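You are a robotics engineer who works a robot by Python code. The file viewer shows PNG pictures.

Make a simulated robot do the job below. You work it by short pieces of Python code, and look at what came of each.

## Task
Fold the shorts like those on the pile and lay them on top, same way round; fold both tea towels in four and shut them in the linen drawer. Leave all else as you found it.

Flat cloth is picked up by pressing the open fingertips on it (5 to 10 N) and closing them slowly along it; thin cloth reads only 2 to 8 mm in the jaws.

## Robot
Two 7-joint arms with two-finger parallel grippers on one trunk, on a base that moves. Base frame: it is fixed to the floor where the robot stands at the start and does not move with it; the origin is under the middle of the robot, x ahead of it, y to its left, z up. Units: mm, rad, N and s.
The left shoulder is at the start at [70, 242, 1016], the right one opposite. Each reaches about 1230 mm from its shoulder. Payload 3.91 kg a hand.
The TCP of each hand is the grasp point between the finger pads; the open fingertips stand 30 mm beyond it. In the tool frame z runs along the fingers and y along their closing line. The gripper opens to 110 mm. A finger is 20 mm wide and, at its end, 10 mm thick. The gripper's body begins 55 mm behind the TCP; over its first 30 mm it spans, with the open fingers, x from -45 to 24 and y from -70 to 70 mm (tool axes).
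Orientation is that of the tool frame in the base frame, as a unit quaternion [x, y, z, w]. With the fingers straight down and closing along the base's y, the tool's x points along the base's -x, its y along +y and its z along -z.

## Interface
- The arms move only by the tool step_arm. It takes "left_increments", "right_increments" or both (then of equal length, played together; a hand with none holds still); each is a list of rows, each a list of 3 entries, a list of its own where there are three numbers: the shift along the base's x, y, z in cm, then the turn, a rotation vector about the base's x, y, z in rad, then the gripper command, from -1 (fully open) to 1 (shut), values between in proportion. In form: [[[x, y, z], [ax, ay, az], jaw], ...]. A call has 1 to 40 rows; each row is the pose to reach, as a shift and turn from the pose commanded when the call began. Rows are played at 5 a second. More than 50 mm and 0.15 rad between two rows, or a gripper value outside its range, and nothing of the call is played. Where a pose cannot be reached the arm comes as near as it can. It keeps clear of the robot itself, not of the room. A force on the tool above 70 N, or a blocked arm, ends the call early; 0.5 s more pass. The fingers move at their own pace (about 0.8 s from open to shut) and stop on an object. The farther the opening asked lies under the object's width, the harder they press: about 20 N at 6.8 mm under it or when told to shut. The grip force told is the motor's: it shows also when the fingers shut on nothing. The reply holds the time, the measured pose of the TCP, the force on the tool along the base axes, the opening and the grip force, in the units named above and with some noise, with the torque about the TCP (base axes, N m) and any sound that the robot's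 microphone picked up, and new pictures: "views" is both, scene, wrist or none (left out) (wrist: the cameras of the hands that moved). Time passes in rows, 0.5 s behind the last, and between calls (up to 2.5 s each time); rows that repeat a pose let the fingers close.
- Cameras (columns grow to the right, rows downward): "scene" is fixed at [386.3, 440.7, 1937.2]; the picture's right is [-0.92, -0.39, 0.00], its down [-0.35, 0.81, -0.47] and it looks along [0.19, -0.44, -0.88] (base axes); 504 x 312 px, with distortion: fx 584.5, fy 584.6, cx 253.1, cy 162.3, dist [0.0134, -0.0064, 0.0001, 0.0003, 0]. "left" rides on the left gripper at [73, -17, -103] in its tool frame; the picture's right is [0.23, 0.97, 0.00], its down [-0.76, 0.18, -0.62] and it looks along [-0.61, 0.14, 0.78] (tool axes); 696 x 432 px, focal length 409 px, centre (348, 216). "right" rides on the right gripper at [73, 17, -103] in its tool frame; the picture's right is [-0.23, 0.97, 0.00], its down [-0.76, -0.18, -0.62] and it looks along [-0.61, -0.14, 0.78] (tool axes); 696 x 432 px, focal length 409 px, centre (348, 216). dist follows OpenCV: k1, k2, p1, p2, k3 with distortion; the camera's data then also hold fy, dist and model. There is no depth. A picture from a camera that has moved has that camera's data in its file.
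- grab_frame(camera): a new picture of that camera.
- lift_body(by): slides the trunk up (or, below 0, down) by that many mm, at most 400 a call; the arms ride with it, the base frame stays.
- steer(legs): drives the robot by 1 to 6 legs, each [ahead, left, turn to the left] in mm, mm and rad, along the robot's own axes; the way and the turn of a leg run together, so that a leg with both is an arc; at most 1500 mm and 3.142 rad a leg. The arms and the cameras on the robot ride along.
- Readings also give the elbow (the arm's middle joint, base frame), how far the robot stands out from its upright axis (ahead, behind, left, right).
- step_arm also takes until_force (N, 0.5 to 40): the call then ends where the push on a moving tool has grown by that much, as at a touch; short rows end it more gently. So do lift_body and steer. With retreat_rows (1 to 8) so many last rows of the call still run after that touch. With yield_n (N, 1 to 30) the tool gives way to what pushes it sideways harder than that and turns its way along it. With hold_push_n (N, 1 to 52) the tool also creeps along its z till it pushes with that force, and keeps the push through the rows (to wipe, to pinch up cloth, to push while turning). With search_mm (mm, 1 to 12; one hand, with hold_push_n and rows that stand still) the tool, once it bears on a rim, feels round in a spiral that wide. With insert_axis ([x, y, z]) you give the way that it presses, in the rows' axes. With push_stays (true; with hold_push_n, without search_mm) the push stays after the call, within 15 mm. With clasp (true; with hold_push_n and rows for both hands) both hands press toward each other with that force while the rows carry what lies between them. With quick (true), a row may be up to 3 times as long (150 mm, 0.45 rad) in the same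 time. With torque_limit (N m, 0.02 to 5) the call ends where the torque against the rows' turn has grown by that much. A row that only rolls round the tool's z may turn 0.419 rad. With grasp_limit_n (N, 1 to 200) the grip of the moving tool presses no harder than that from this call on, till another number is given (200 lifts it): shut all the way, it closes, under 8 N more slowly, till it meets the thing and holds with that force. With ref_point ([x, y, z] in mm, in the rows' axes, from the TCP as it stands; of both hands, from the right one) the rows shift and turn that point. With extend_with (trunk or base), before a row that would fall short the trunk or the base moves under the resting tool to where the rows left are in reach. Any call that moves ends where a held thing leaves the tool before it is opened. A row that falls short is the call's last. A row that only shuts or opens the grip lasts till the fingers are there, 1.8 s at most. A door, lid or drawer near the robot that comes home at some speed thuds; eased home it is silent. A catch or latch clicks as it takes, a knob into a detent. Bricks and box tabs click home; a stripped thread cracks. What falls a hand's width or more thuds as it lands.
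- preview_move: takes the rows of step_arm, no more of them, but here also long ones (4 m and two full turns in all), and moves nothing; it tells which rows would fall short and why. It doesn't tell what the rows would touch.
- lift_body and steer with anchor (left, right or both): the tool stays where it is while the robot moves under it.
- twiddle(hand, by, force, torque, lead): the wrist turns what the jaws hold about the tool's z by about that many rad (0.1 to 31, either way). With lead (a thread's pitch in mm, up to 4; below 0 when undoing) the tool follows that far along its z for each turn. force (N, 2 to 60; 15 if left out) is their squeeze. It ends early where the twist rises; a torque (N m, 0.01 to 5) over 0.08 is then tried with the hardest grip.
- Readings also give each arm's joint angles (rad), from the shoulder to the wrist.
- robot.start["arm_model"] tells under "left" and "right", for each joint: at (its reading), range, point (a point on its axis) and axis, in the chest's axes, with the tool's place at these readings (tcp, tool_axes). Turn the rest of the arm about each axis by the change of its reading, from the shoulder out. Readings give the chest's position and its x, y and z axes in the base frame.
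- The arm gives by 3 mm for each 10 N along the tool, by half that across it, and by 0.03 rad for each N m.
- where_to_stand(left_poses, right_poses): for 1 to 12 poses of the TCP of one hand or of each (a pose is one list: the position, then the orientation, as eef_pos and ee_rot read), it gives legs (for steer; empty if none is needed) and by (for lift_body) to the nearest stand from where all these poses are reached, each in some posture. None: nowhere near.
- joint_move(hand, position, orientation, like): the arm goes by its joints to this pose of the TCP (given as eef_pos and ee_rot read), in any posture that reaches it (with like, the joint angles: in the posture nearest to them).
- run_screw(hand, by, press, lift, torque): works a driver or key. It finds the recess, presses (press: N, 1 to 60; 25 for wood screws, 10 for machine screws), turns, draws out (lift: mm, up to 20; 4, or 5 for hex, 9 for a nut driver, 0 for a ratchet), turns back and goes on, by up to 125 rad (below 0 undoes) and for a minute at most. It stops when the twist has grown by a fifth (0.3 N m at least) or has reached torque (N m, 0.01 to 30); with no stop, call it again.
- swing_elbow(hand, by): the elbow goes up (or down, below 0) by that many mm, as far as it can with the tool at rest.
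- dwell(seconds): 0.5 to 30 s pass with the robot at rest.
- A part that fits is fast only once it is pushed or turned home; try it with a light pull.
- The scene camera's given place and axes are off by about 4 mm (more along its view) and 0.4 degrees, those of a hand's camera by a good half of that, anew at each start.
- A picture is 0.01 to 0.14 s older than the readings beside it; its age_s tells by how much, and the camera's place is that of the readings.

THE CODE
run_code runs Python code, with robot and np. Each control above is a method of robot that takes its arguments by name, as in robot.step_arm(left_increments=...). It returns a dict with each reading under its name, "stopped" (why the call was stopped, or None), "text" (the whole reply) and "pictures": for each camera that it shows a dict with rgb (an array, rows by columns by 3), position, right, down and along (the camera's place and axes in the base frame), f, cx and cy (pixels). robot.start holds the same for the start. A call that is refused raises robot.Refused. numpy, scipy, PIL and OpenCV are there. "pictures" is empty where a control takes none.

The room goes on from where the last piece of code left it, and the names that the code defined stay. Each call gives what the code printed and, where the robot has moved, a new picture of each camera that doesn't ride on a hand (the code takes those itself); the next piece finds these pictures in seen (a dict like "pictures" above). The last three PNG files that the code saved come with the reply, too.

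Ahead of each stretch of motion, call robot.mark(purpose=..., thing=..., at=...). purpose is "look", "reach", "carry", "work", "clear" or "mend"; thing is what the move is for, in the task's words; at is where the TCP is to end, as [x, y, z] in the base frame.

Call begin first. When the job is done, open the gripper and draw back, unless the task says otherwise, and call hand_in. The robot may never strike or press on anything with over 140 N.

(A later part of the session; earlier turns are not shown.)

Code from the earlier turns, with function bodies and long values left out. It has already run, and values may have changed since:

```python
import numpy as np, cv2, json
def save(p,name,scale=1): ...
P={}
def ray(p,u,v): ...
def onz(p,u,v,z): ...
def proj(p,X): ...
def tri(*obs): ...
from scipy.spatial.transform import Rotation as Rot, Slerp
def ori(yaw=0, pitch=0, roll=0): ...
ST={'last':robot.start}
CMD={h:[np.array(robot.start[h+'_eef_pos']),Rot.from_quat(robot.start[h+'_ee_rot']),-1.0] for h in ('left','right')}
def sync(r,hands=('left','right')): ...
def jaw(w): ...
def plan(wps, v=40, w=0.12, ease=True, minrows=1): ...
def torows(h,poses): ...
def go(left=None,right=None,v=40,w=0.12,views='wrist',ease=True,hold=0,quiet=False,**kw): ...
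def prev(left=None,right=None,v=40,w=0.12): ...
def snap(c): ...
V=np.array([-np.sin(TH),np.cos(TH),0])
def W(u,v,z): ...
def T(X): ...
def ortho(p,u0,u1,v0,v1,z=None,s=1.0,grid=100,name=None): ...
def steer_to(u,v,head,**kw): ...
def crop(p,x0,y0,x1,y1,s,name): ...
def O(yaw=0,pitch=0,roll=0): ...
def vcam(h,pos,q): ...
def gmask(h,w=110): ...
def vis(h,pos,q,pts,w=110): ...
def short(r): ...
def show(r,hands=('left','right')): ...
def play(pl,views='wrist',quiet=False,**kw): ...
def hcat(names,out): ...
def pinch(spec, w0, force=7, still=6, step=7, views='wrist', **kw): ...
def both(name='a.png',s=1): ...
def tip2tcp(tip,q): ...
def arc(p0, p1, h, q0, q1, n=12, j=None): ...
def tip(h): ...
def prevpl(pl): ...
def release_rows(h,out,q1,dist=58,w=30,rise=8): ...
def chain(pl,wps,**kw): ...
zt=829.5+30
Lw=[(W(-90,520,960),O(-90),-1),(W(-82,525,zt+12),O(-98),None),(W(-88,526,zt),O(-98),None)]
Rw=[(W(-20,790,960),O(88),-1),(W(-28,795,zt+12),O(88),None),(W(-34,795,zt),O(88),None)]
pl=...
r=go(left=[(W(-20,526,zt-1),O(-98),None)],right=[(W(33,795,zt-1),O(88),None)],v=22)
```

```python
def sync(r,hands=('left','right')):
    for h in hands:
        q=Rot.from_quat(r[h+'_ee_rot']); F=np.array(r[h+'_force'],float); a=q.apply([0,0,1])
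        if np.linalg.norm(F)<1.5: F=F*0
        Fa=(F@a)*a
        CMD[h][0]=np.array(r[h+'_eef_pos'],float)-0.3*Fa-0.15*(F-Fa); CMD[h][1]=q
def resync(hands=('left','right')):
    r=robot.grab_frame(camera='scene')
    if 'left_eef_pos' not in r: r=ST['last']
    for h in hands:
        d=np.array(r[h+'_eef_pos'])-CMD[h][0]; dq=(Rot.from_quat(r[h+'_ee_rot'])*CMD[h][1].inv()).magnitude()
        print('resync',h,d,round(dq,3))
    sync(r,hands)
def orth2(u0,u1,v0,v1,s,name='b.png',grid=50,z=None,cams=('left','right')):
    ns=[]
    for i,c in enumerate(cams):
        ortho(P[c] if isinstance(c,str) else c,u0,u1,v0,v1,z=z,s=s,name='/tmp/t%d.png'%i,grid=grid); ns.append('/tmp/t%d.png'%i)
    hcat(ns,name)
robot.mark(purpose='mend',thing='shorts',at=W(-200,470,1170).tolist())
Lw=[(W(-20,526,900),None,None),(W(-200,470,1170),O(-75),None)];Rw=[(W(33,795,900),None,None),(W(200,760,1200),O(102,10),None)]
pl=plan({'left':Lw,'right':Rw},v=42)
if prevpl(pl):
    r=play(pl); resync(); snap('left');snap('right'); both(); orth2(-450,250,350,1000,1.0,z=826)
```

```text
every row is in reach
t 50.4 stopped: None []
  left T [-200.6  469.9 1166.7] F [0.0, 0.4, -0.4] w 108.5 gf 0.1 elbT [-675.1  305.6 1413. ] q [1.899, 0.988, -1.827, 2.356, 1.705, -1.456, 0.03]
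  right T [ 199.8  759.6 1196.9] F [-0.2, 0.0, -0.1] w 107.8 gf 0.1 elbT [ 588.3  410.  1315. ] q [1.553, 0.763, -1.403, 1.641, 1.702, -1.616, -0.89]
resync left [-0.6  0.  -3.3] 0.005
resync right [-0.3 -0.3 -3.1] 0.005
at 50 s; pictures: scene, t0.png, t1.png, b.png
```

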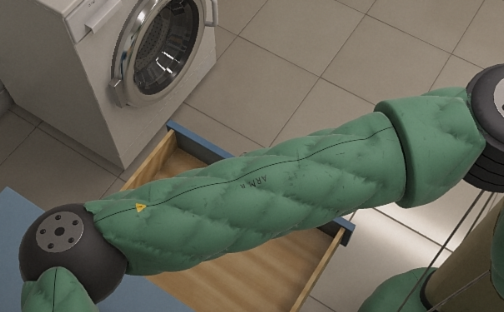

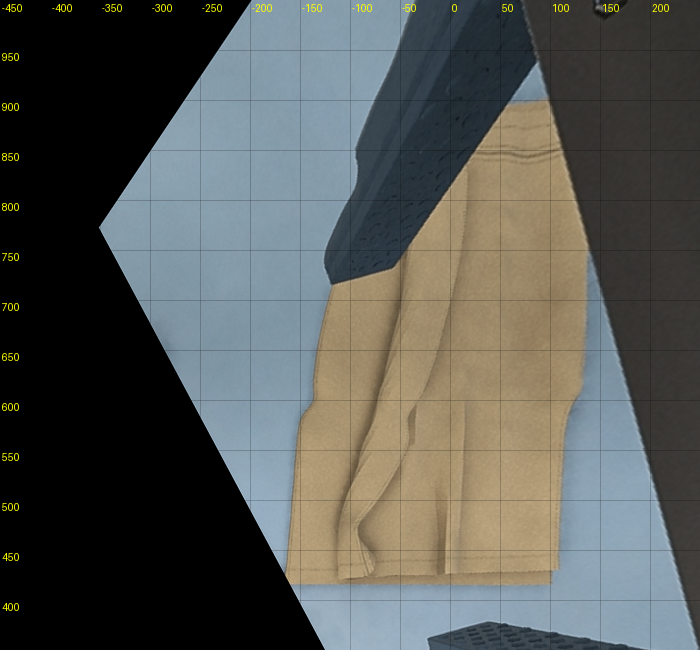

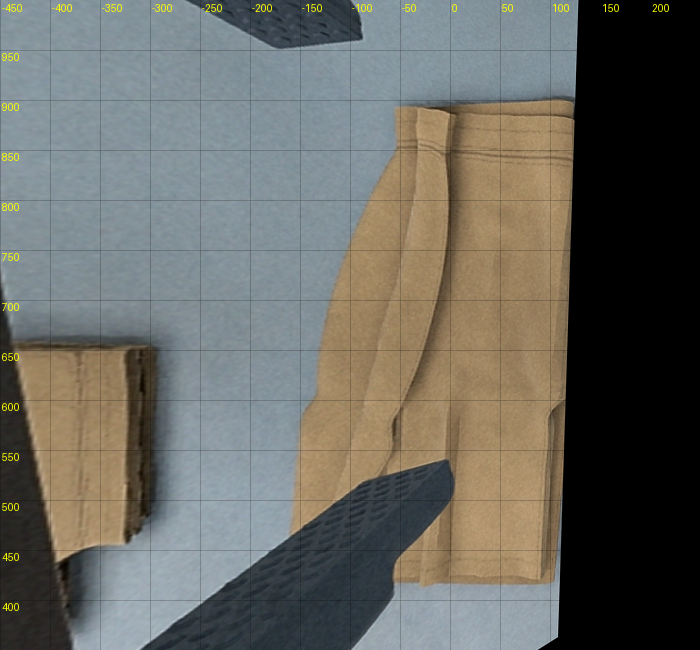

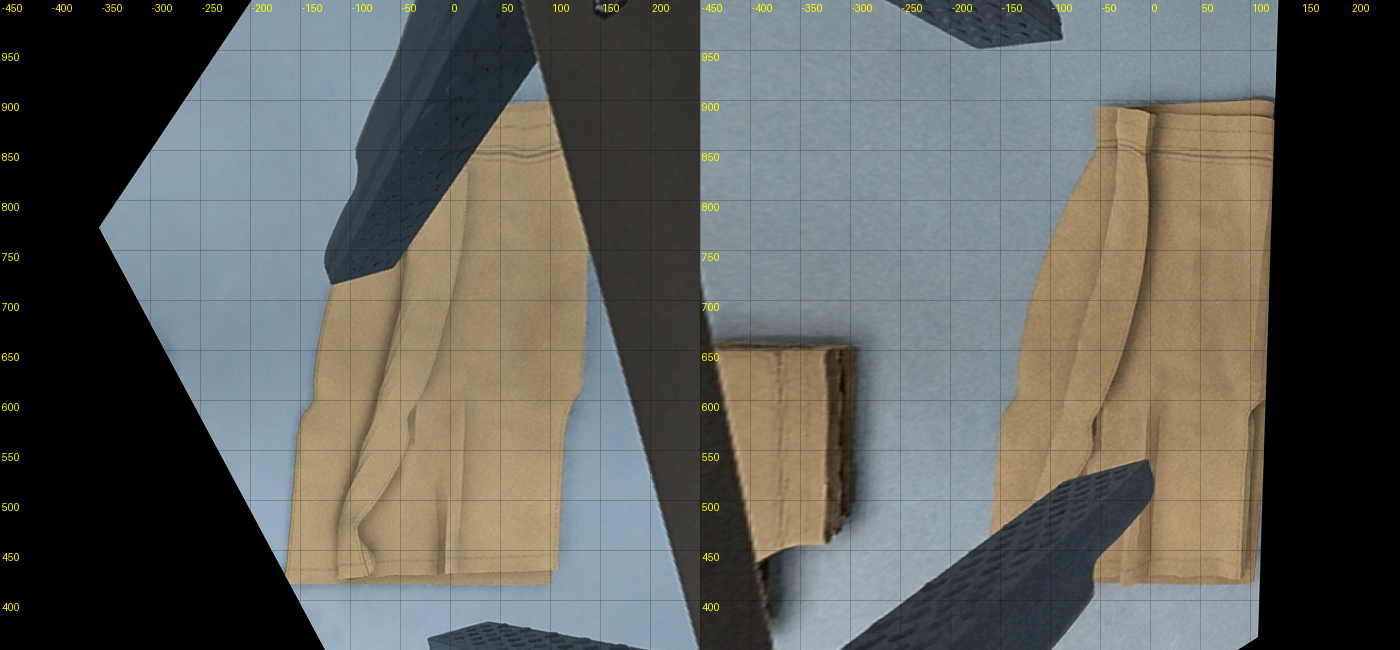

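```python
def orth2(u0,u1,v0,v1,s,name='b.png',grid=50,z=None,cams=('left','right')):
    ns=[]
    for i,c in enumerate(cams):
        ortho(P[c] if isinstance(c,str) else c,u0,u1,v0,v1,z=z,s=s,name='/tmp/t%d.bmp'%i,grid=grid); ns.append('/tmp/t%d.bmp'%i)
    hcat(ns,name)
robot.mark(purpose='mend',thing='shorts',at=W(-185,512,862).tolist())
zt=832.5+30
pl=plan({'left':[(W(25,512,930),O(-92),-1),(W(35,512,zt+10),O(-92),None),(W(30,512,zt),O(-92),None)],'right':[(W(55,795,930),O(88),-1),(W(45,795,zt+10),O(88),None),(W(40,795,zt),O(88),None)]},v=40)
pl=chain(pl,{'left':[(W(-85,512,zt),O(-98),None)],'right':[(W(-40,795,zt),O(88),None)]},v=16,ease=False)
if prevpl(pl):
    r=play(pl); both()
```

```text
every row is in reach
t 55.6 stopped: None []
  left T [-85.5 511.4 863.2] F [0.1, -0.2, 0.2] w 108.5 gf 0.0 elbT [-533.4  449.6 1277. ] q [1.522, 0.623, -2.063, 2.084, 1.246, -1.143, -0.164]
  right T [-40.7 794.6 863.1] F [-0.1, 0.0, 0.2] w 107.8 gf 0.0 elbT [ 361.7  501.1 1171. ] q [1.293, 0.293, -1.628, 1.295, 1.337, -1.356, -0.501]
at 56 s; pictures: scene, a.png
```

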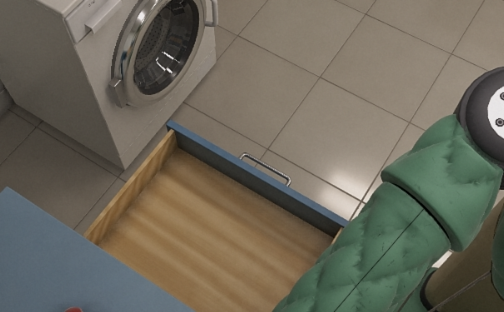

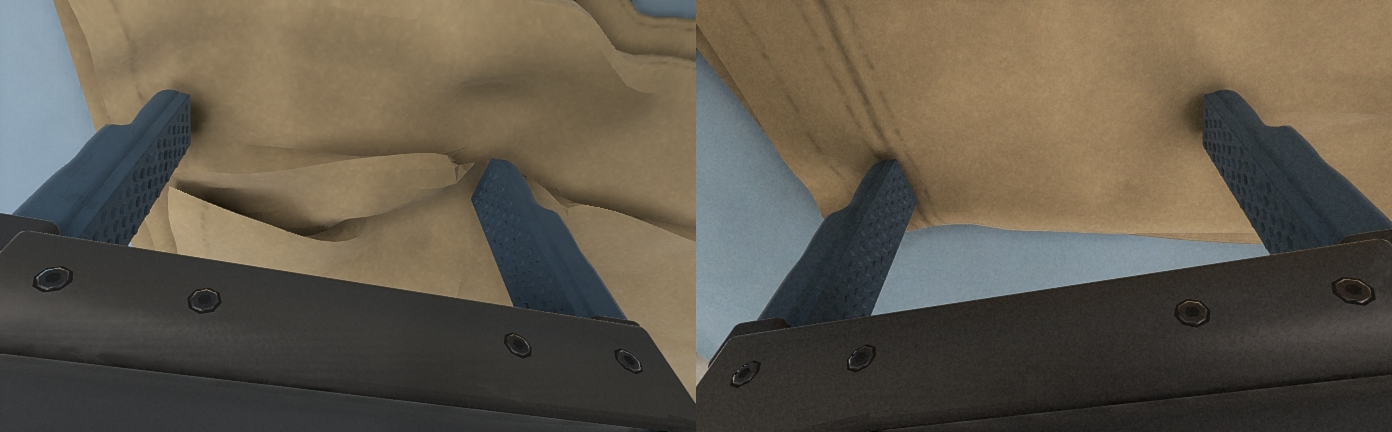

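```python
orth2(-220,30,400,920,2.0,z=831,grid=20)
```

```text
at 56 s; pictures: b.png
```

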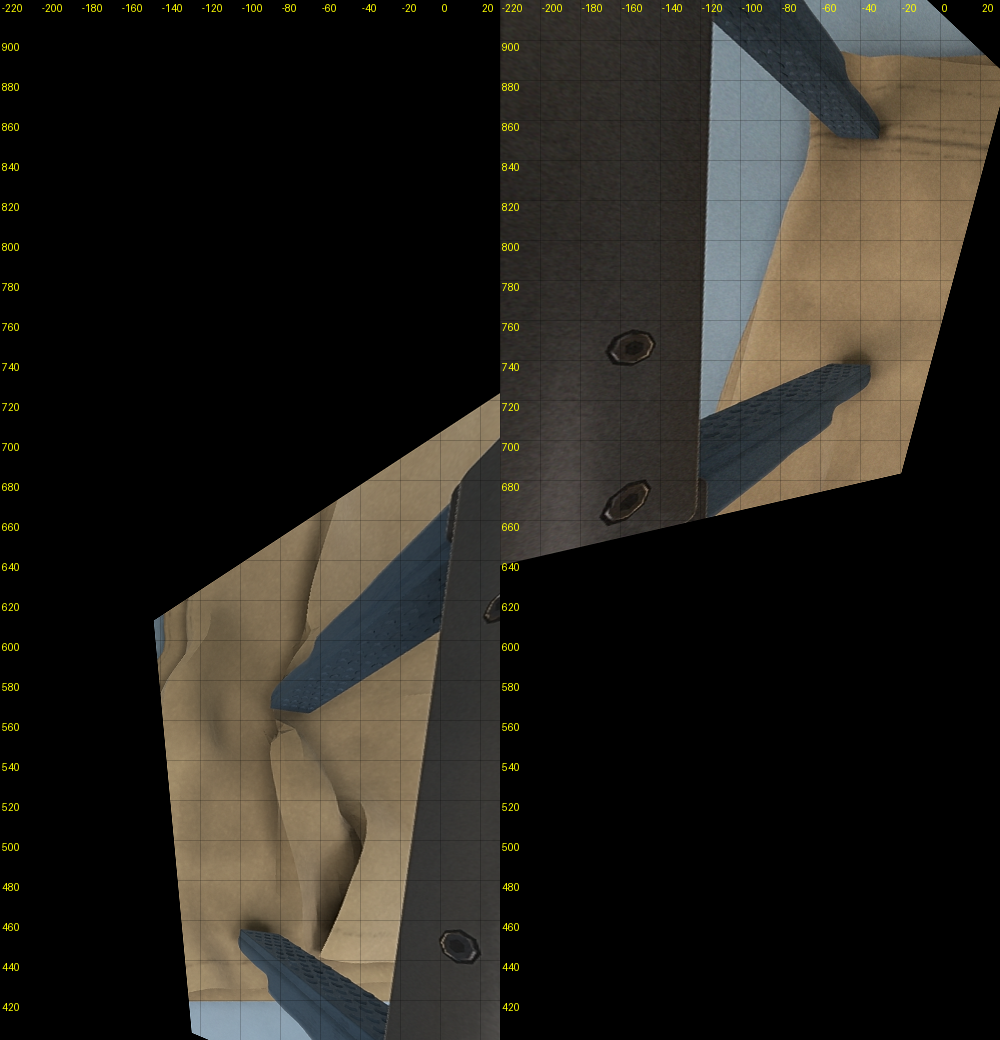

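```python
robot.mark(purpose='reach',thing='shorts',at=W(-170,560,1120).tolist())
pl=plan({'left':[(W(-92,512,890),None,None),(W(-170,560,1120),O(-100),None)],'right':[(W(-45,795,890),None,None),(W(220,720,1120),O(102),None)]},v=42)
if prevpl(pl):
    r=play(pl); both(); orth2(-250,250,370,950,1.4,z=831)
```

```text
every row is in reach
t 59.1 stopped: None []
  left T [-170.3  559.  1120.6] F [0.1, 0.1, 0.3] w 108.5 gf 0.0 elbT [-626.2  363.7 1413. ] q [1.857, 0.85, -1.904, 2.159, 1.649, -1.368, -0.471]
  right T [ 220.1  719.5 1121.2] F [-0.2, 0.0, -0.3] w 107.8 gf 0.1 elbT [ 609.8  391.3 1302. ] q [1.529, 0.817, -1.51, 1.782, 1.539, -1.593, -0.815]
at 59 s; pictures: scene, a.png, b.png
```

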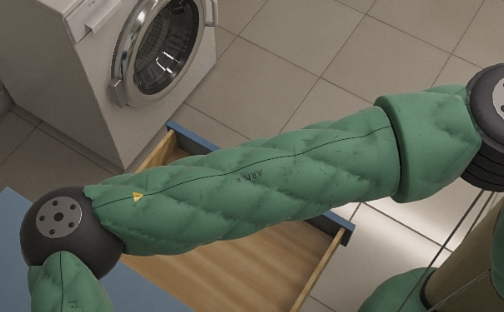

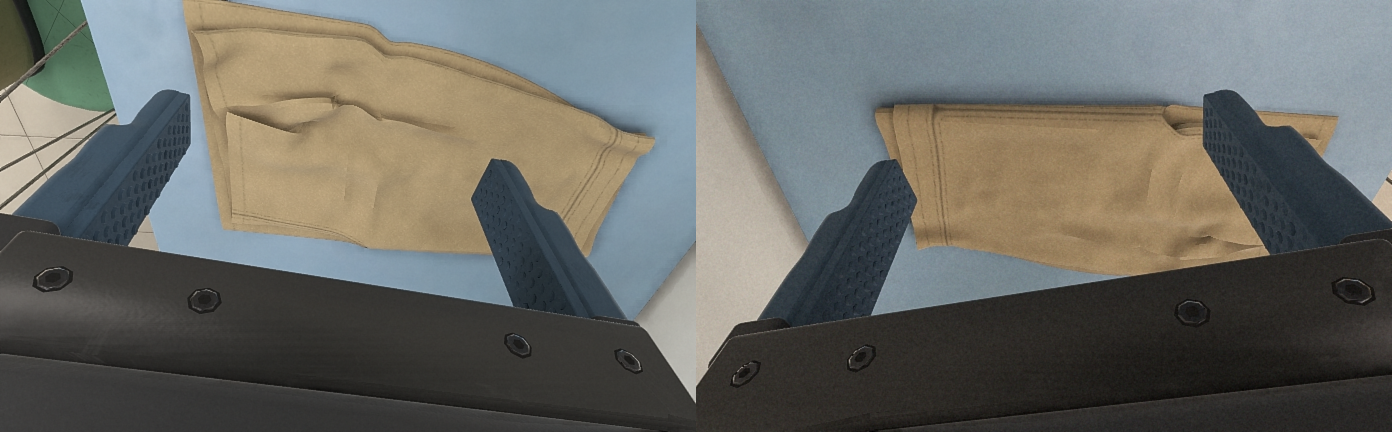

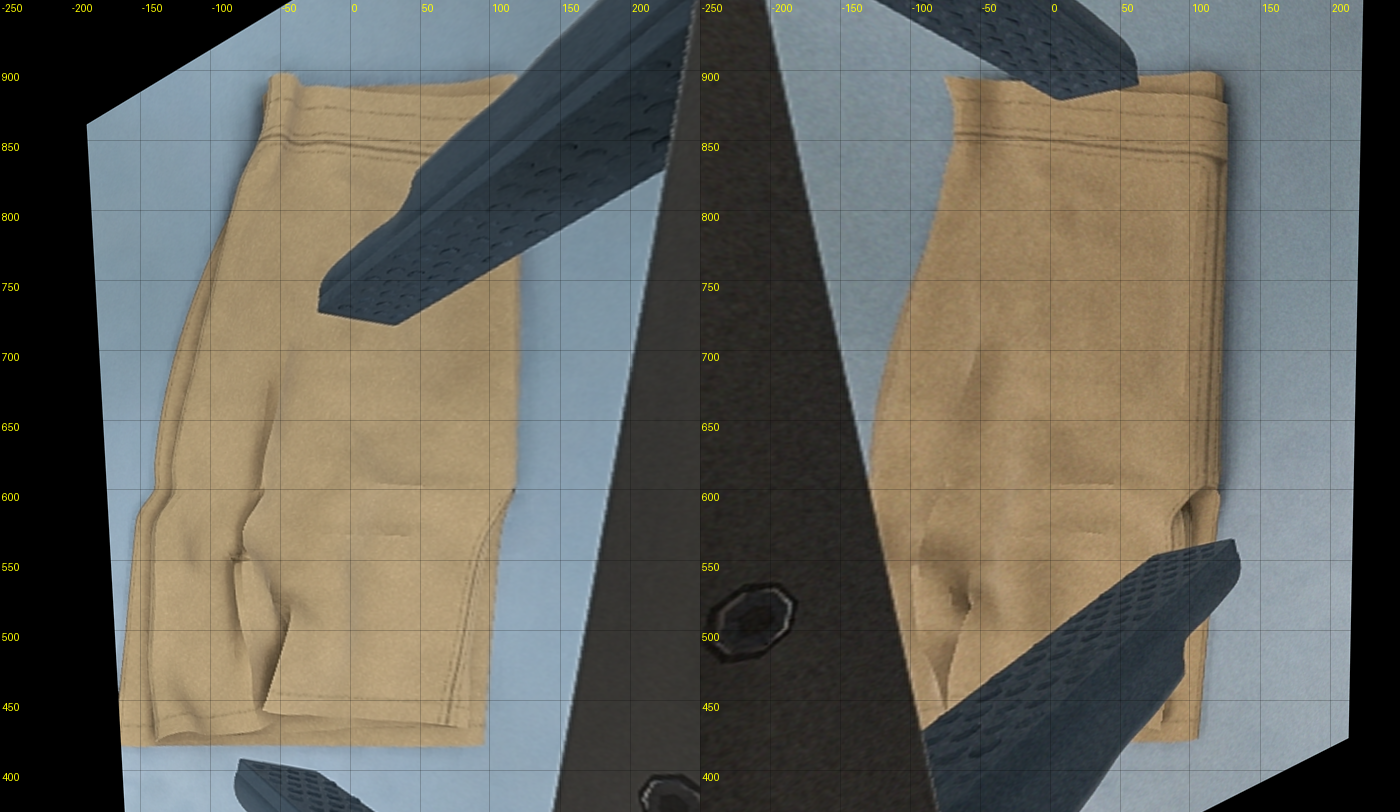

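```python
robot.mark(purpose='mend',thing='shorts',at=W(-146,515,857).tolist())
zt=827+30
pl=plan({'left':[(W(-122,515,900),O(-92,8),-1),(W(-122,515,zt),O(-92,8),None)],'right':[(W(62,515,900),O(88,8),-1),(W(62,515,zt),O(88,8),None)]},v=36)
pl2=chain(pl,{'left':[(W(-148,515,zt),O(-92,8),None)],'right':[(W(84,513,zt),O(88,8),None)]},v=7,ease=False)
if prevpl(pl2):
    r=play(pl2); both(); orth2(-250,250,370,700,1.4,z=831)
```

```text
every row is in reach
t 63.1 stopped: None []
  left T [-148.8  514.1  857.2] F [0.3, -0.2, 0.6] w 108.5 gf 0.2 elbT [-609.4  389.9 1272. ] q [1.503, 0.801, -2.065, 2.107, 1.251, -0.997, -0.225]
  right T [ 83.6 512.7 858. ] F [-0.7, 0.2, 0.1] w 107.8 gf 0.1 elbT [ 585.7  378.1 1151. ] q [1.171, 0.756, -1.665, 2.087, 1.141, -1.265, -0.15]
at 63 s; pictures: scene, a.png, b.png
```

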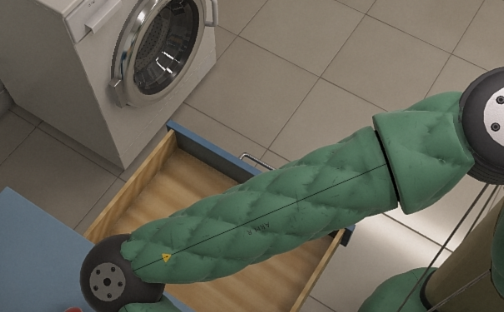

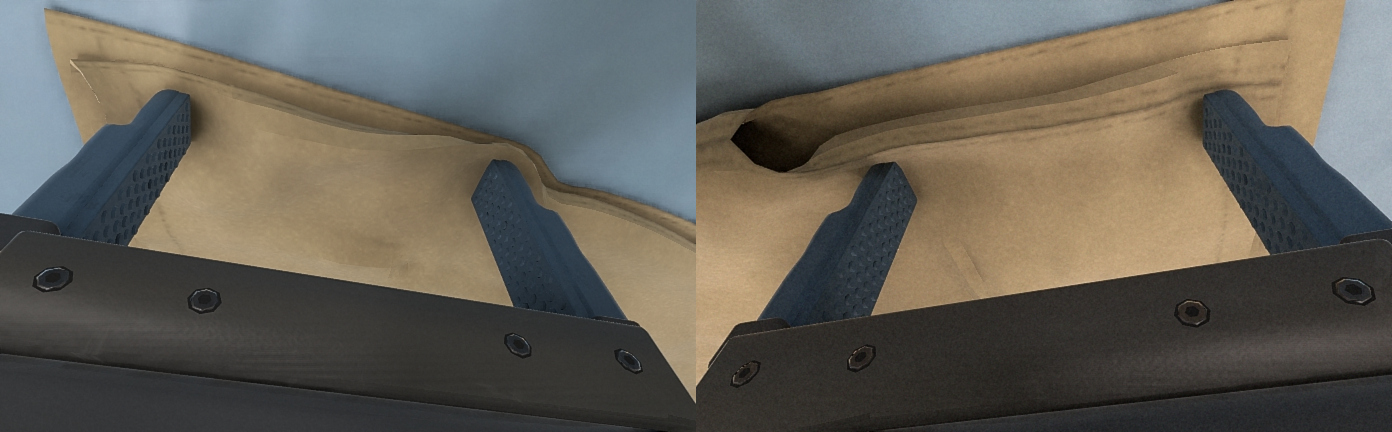

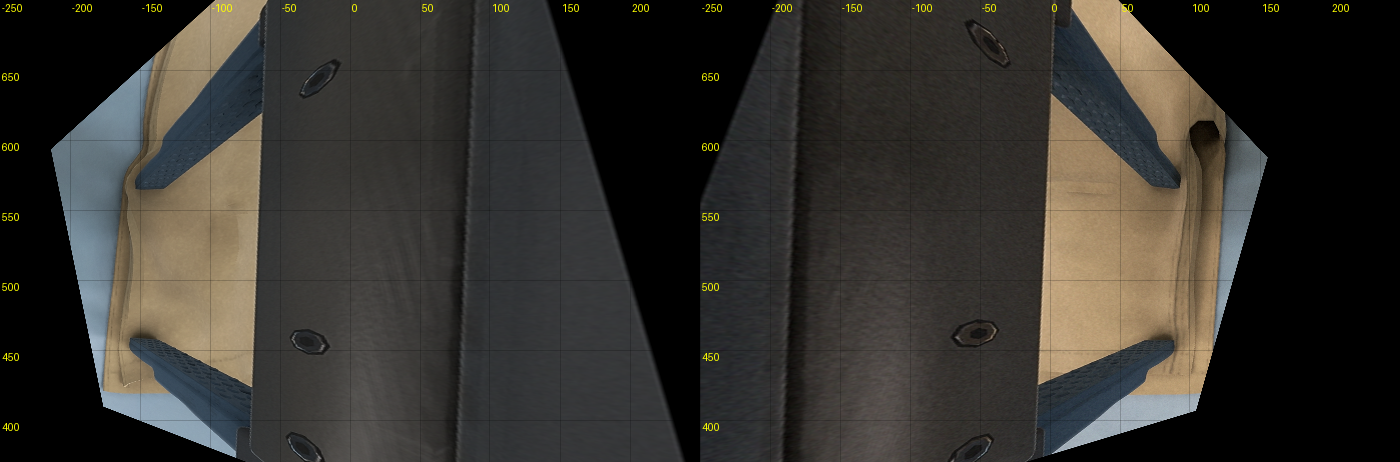

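```python
robot.mark(purpose='reach',thing='shorts',at=W(-40,858,930).tolist())
pl=plan({'left':[(W(-150,515,885),None,None),(W(-135,660,1030),O(-95,0),jaw(80))],'right':[(W(86,513,885),None,None),(W(170,680,1030),O(95,0),jaw(80))]},v=42)
for pt in (4,8,12):
    pl2=chain(pl,{'left':[(W(-40,858,930),O(-90,pt),jaw(46)),(W(-40,858,857),None,None)]+arc(W(-40,836,827),W(-40,399,837),170,O(-90,pt),O(-90,pt)),'right':[(W(105,858,930),O(90,pt),jaw(46)),(W(105,858,857),None,None)]+arc(W(105,836,827),W(105,399,837),170,O(90,pt),O(90,pt))},v=42)
    print(pt); prevpl(pl2)
r=play(pl); both(); orth2(-250,250,370,950,1.4,z=831)
```

```text
4
every row is in reach
8
every row is in reach
12
every row is in reach
t 66.2 stopped: None []
  left T [-134.7  659.  1030.6] F [-0.2, 0.0, 0.0] w 81.3 gf 0.0 elbT [-561.2  428.6 1376. ] q [1.738, 0.689, -1.953, 1.897, 1.597, -1.265, -0.482]
  right T [ 168.8  679.7 1030.2] F [-0.1, 0.0, 0.1] w 78.9 gf 0.0 elbT [ 593.6  402.8 1263. ] q [1.443, 0.775, -1.573, 1.862, 1.442, -1.499, -0.565]
at 66 s; pictures: scene, a.png, b.png
```

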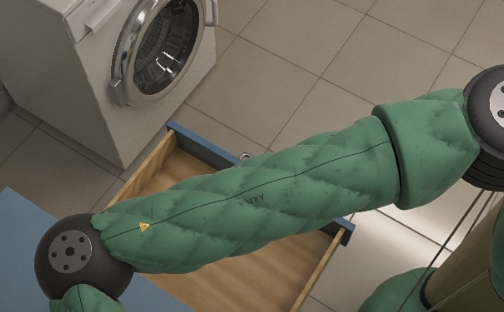

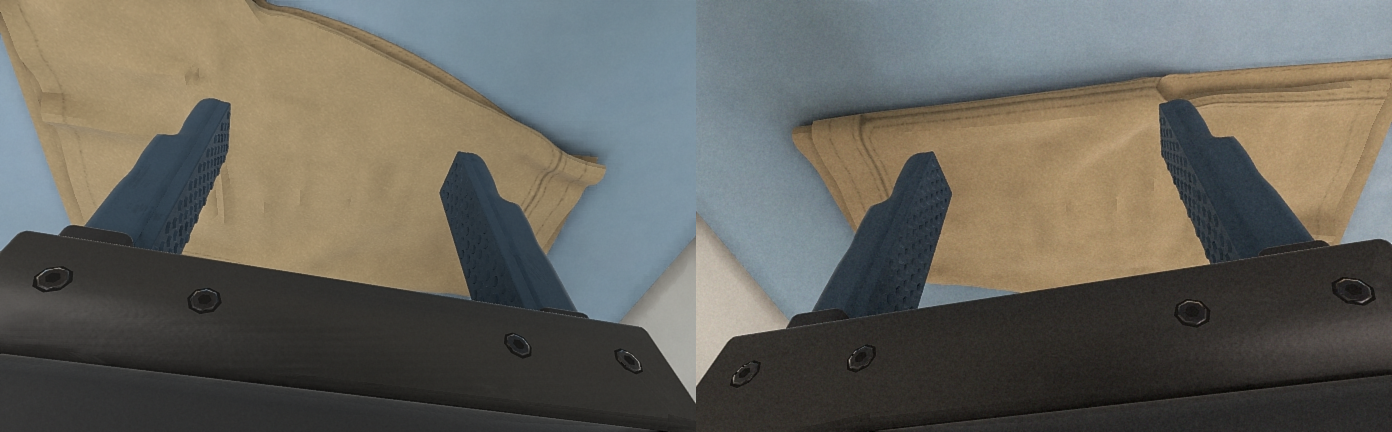

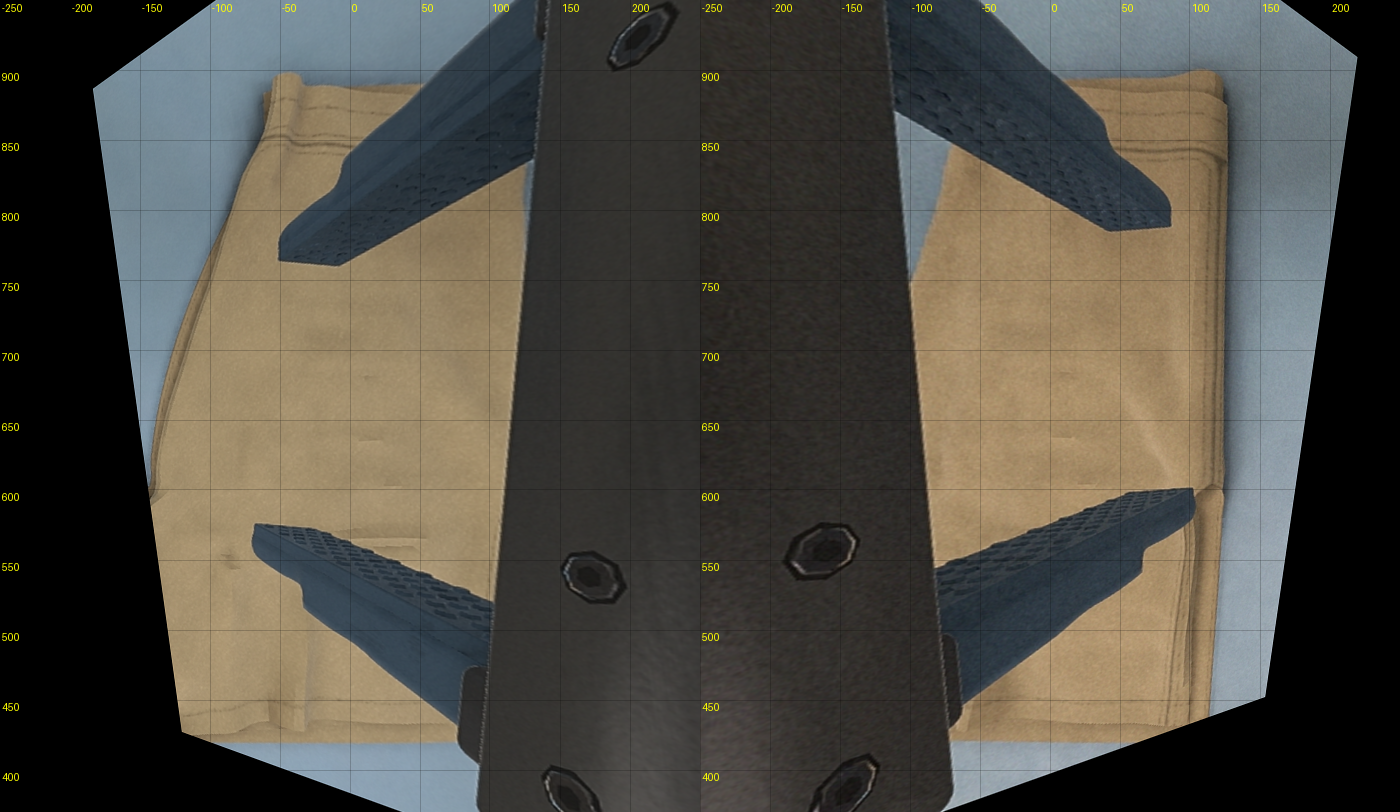

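```python
robot.mark(purpose='reach',thing='shorts',at=W(-38,830,857).tolist())
ql,qr=O(-90,6),O(90,6)
r=go(left=[(tip2tcp(W(-36,852,880),ql),ql,jaw(52)),(tip2tcp(W(-36,852,840),ql),ql,None)],right=[(tip2tcp(W(102,848,880),qr),qr,jaw(52)),(tip2tcp(W(102,848,840),qr),qr,None)],v=38,views=None)
if not r['stopped'] and not short(r):
    r=pinch({'left':-V,'right':-V},52); both()
```

```text
t 69.3 stopped: None []
  left T [-40.1 851.4 870.2] F [0.0, -0.2, 0.0] w 52.4 gf 0.1 elbT [-393.6  510.  1249. ] q [1.463, 0.346, -1.888, 1.206, 1.665, -1.117, -0.724]
  right T [104.2 848.1 869.9] F [0.1, -0.1, -0.1] w 51.7 gf 0.0 elbT [ 452.9  472.1 1175. ] q [1.283, 0.469, -1.564, 1.26, 1.429, -1.29, -0.773]
t 72.9 stopped: None []
  left T [-37.6 829.  856.4] F [1.2, 0.9, 6.6] w 10.5 gf 19.6 elbT [-403.9  505.2 1241. ] q [1.447, 0.365, -1.888, 1.264, 1.625, -1.1, -0.677]
  right T [102.1 826.1 856.4] F [-0.1, 1.5, 7.5] w 11.2 gf 20.0 elbT [ 463.3  464.7 1166. ] q [1.258, 0.49, -1.566, 1.316, 1.398, -1.276, -0.738]
   left_mean force : [0.99, 1.31, 7.14]
   right_mean force : [-0.03, 1.86, 7.56]
at 73 s; pictures: scene, a.png
```

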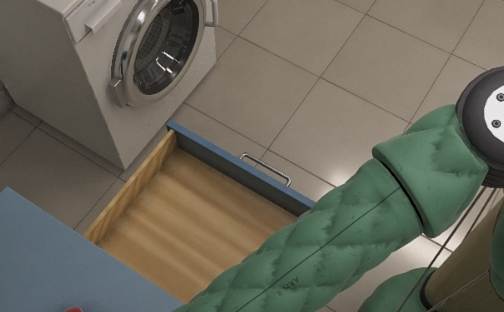

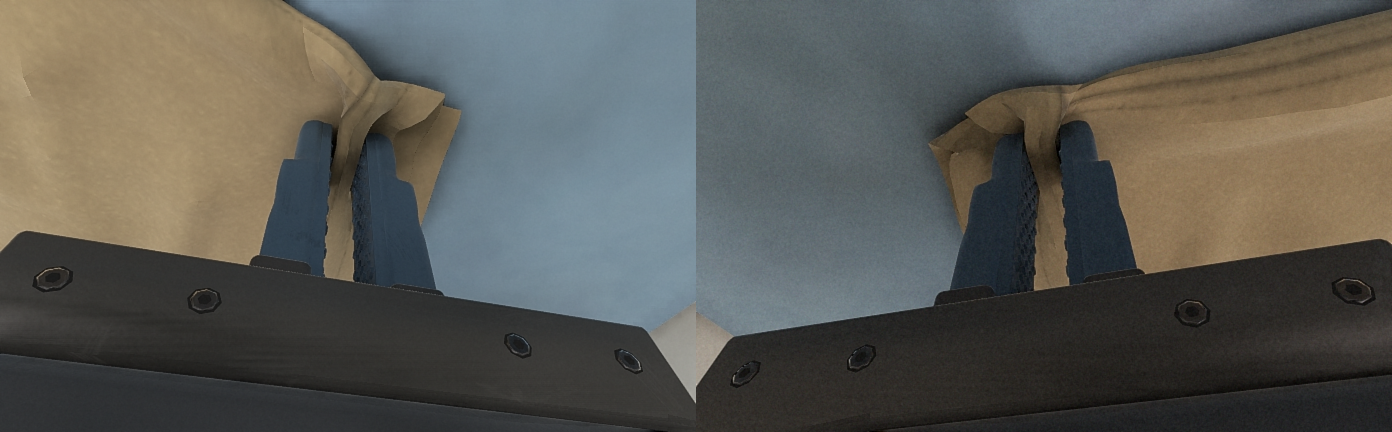

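```python
print(T(onz(P['left'],460,108,825)),T(onz(P['left'],444,93,835)),T(onz(P['right'],233,145,826)),T(onz(P['right'],269,113,836)))
crop(P['left'],260,20,500,260,3,'/tmp/a.bmp');crop(P['right'],200,40,440,280,3,'/tmp/b.bmp');hcat(['/tmp/a.bmp','/tmp/b.bmp'],'a.png')
```

```text
[-58.6 862.8 825. ] [-67.1 851.9 835. ] [110.6 866.9 826. ] [125.1 846.2 836. ]
at 73 s; pictures: a.png
```

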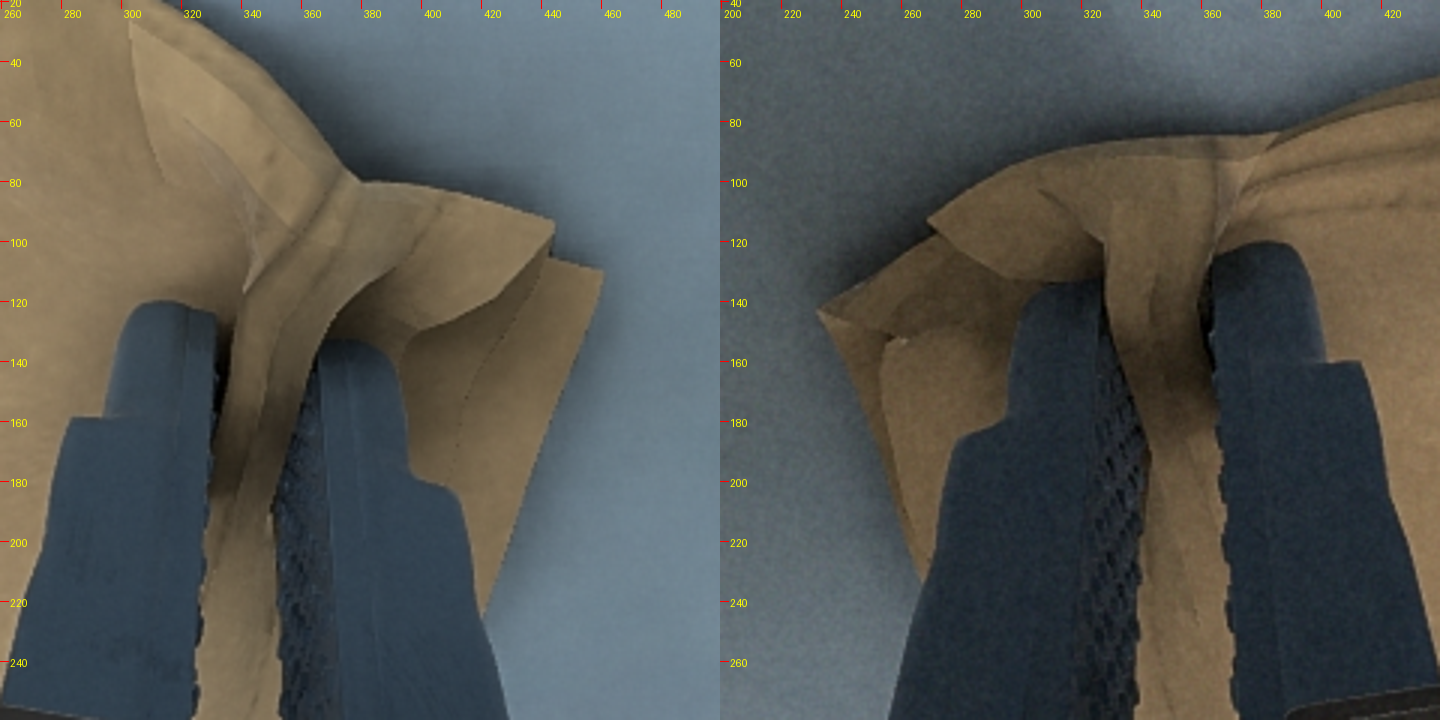

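```python
Lw=arc(tip('left'),W(-38,411,839),180,ql,ql,j=1); Rw=arc(tip('right'),W(102,413,839),180,qr,qr,j=1)
robot.mark(purpose='work',thing='shorts',at=Lw[-1][0].tolist())
plF=plan({'left':Lw,'right':Rw},v=32)
print(len(plF['left'])); prevpl(plF)
r=play({h:plF[h][:7] for h in plF}); both()
```

```text
21
every row is in reach
t 74.8 stopped: None []
  left T [ -38.3  723.  1005.4] F [2.5, -0.2, -0.6] w 9.9 gf 17.3 elbT [-482.7  479.5 1333. ] q [1.627, 0.524, -1.861, 1.679, 1.634, -1.203, -0.438]
  right T [ 103.3  721.1 1004.7] F [-2.2, 0.7, -0.7] w 10.9 gf 20.2 elbT [ 542.2  436.6 1228. ] q [1.368, 0.656, -1.511, 1.724, 1.443, -1.435, -0.506]
at 75 s; pictures: scene, a.png
```

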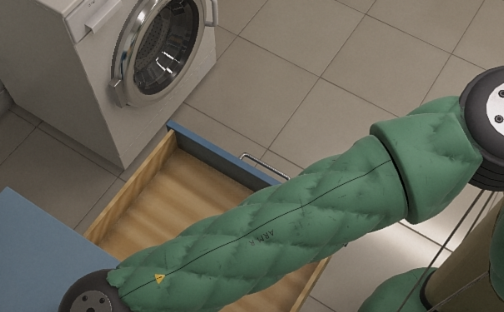

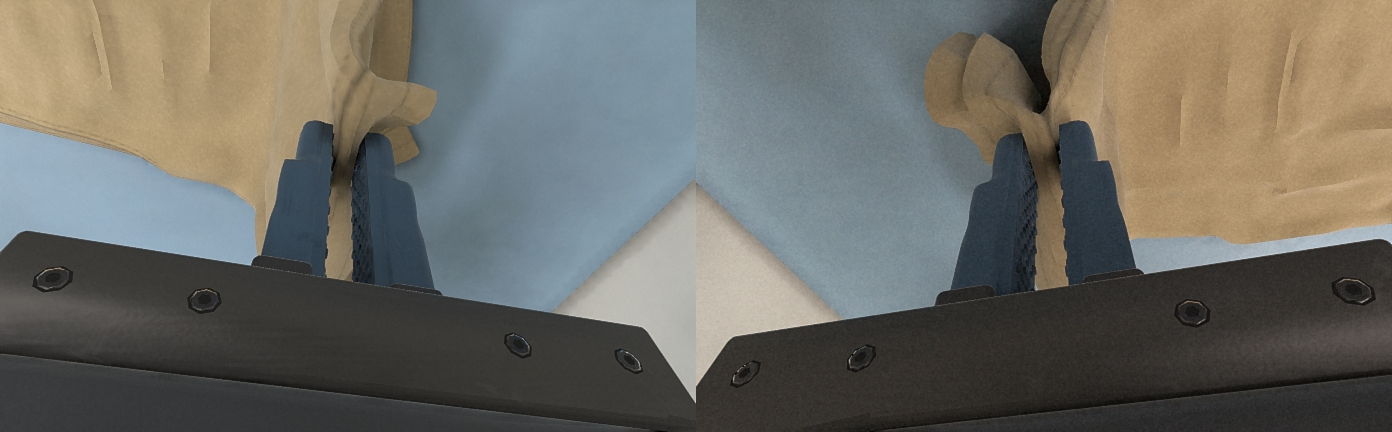

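```python
r=play({h:plF[h][7:] for h in plF}); both(); orth2(-250,250,300,700,1.4,z=831)
```

```text
t 78.7 stopped: None []
  left T [-40.7 409.5 868.9] F [7.4, -0.7, 0.0] w 9.9 gf 18.4 elbT [-523.7  452.2 1250. ] q [1.464, 0.604, -2.059, 2.257, 1.105, -1.107, 0.195]
  right T [103.8 411.5 869.3] F [-7.4, 1.3, 0.9] w 10.9 gf 20.0 elbT [ 614.1  348.4 1147. ] q [1.138, 0.827, -1.707, 2.299, 1.04, -1.328, -0.044]
at 79 s; pictures: scene, a.png, b.png
```

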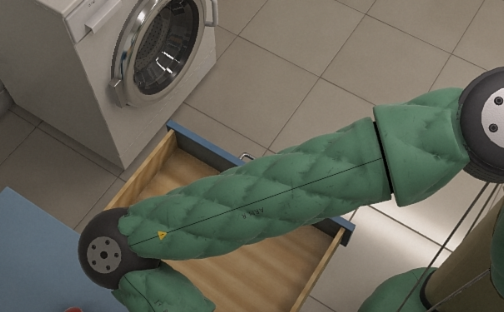

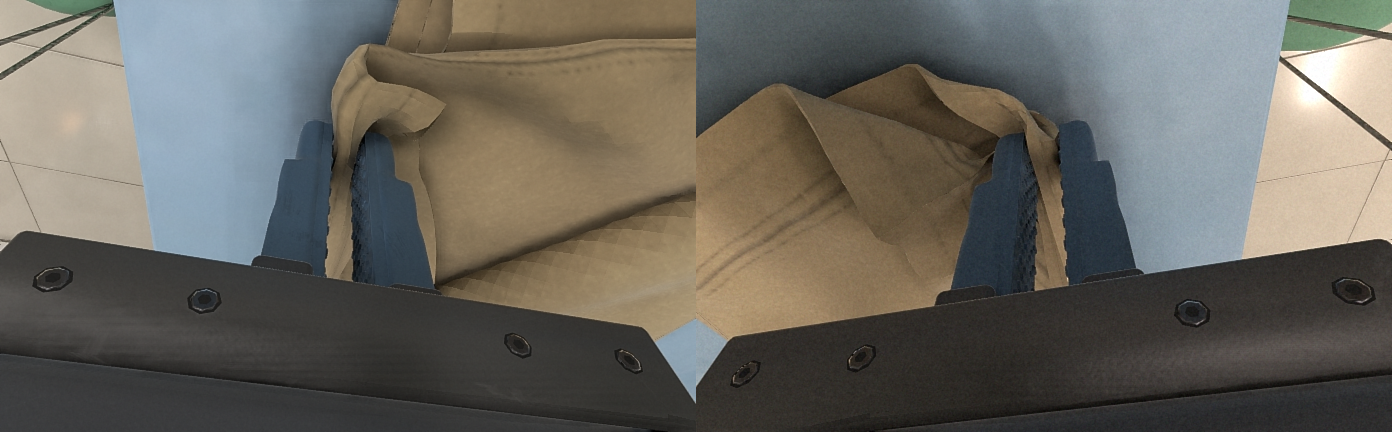

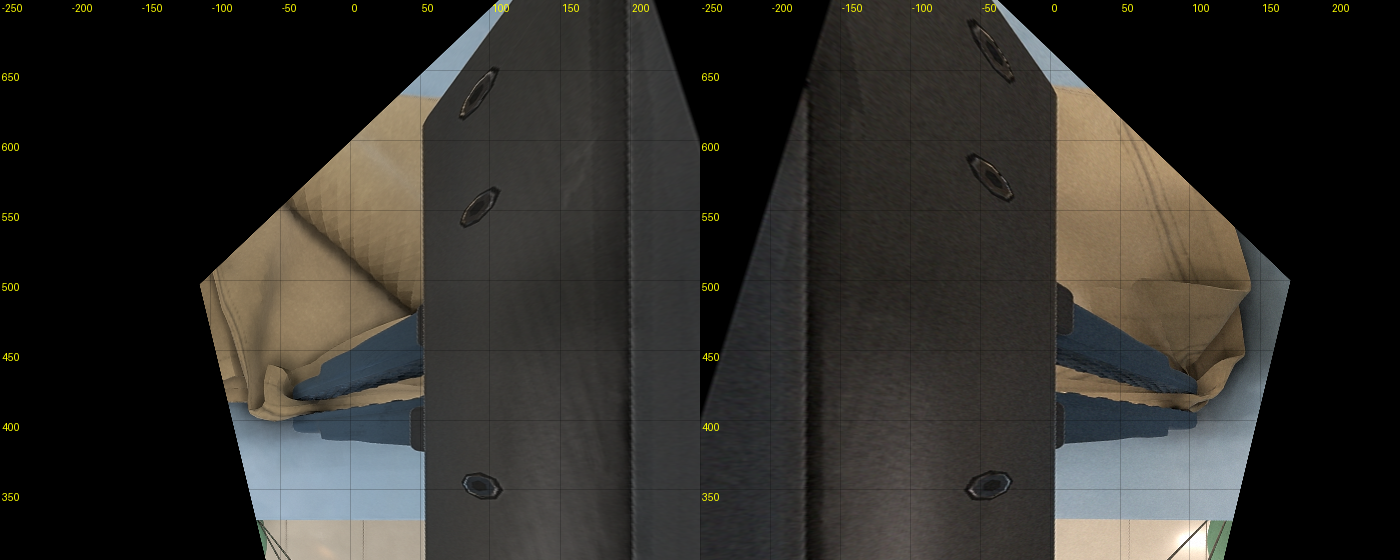

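```python
def brush_release(h,out,dist=75,w=36,dz=-3,w0=8):
    p,q,j=CMD[h]; rows=[]
    for a in (0.35,0.7,1):
        ww=w0+(w-w0)*a; rows.append((p+out*(ww-w0)/2,q,jaw(ww)))
    p=rows[-1][0]; n=int(np.ceil(dist/14))
    for k in range(1,n+1):
        f=k/n; rows.append((p+out*dist*f+np.array([0,0,dz*min(1,2*f)]),q,jaw(w)))
    return rows
robot.mark(purpose='clear',thing='shorts',at=W(-170,470,1090).tolist())
pl={h:brush_release(h,-V,dist=72,w0=10) for h in ('left','right')}
pl=chain(pl,{'left':[(W(-50,325,900),None,jaw(60)),(W(-190,480,1090),O(-100),-1)],'right':[(W(115,325,900),None,jaw(60)),(W(220,480,1090),O(100),-1)]},v=42)
if prevpl(pl):
    r=play(pl); resync(); both(); orth2(-250,250,280,720,1.4,z=835)
```

```text
every row is in reach
t 83.9 stopped: None []
  left T [-189.5  479.3 1089.1] F [-0.2, -0.3, 0.1] w 107.4 gf 0.1 elbT [-656.5  333.1 1404. ] q [1.864, 0.93, -1.979, 2.33, 1.573, -1.325, -0.379]
  right T [ 220.7  479.3 1088.5] F [-0.1, -0.4, -0.3] w 107.4 gf 0.1 elbT [ 689.9  296.5 1287. ] q [1.468, 1.044, -1.532, 2.337, 1.491, -1.567, -0.45]
resync left [ 0.4 -0.8 -0.9] 0.003
resync right [ 0.6 -0.8 -1.5] 0.001
at 84 s; pictures: scene, a.png, b.png
```

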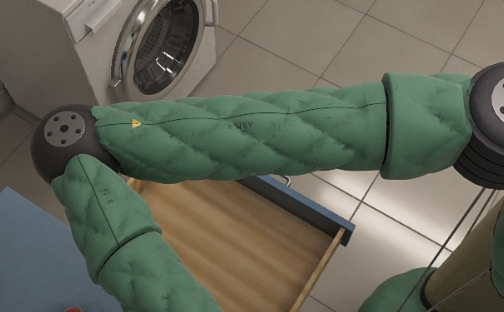

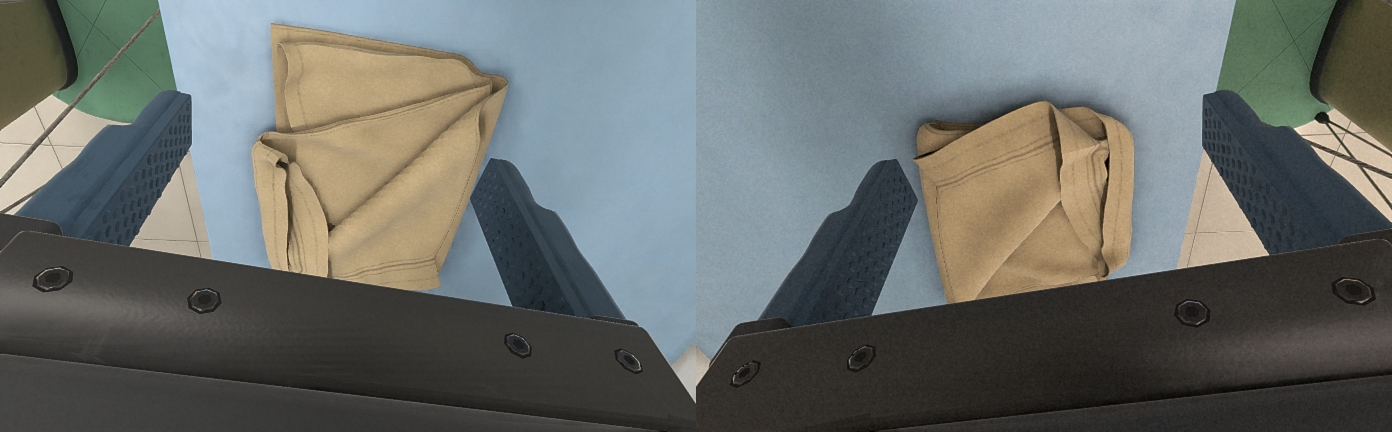

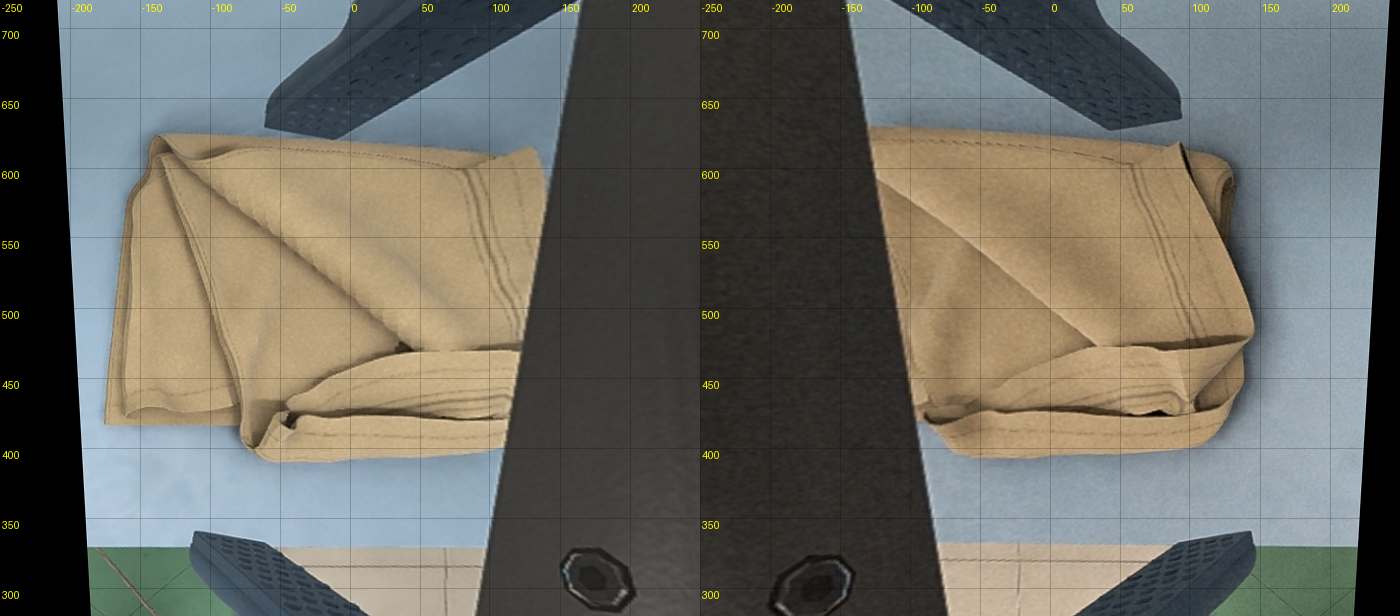

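```python
crop(P['left'],235,10,525,310,2.4,'/tmp/a.bmp');crop(P['right'],190,70,470,330,2.7,'/tmp/b.bmp');hcat(['/tmp/a.bmp','/tmp/b.bmp'],'a.png')
orth2(20,180,380,660,4,z=850,grid=20)
```

```text
at 84 s; pictures: a.png, b.png
```

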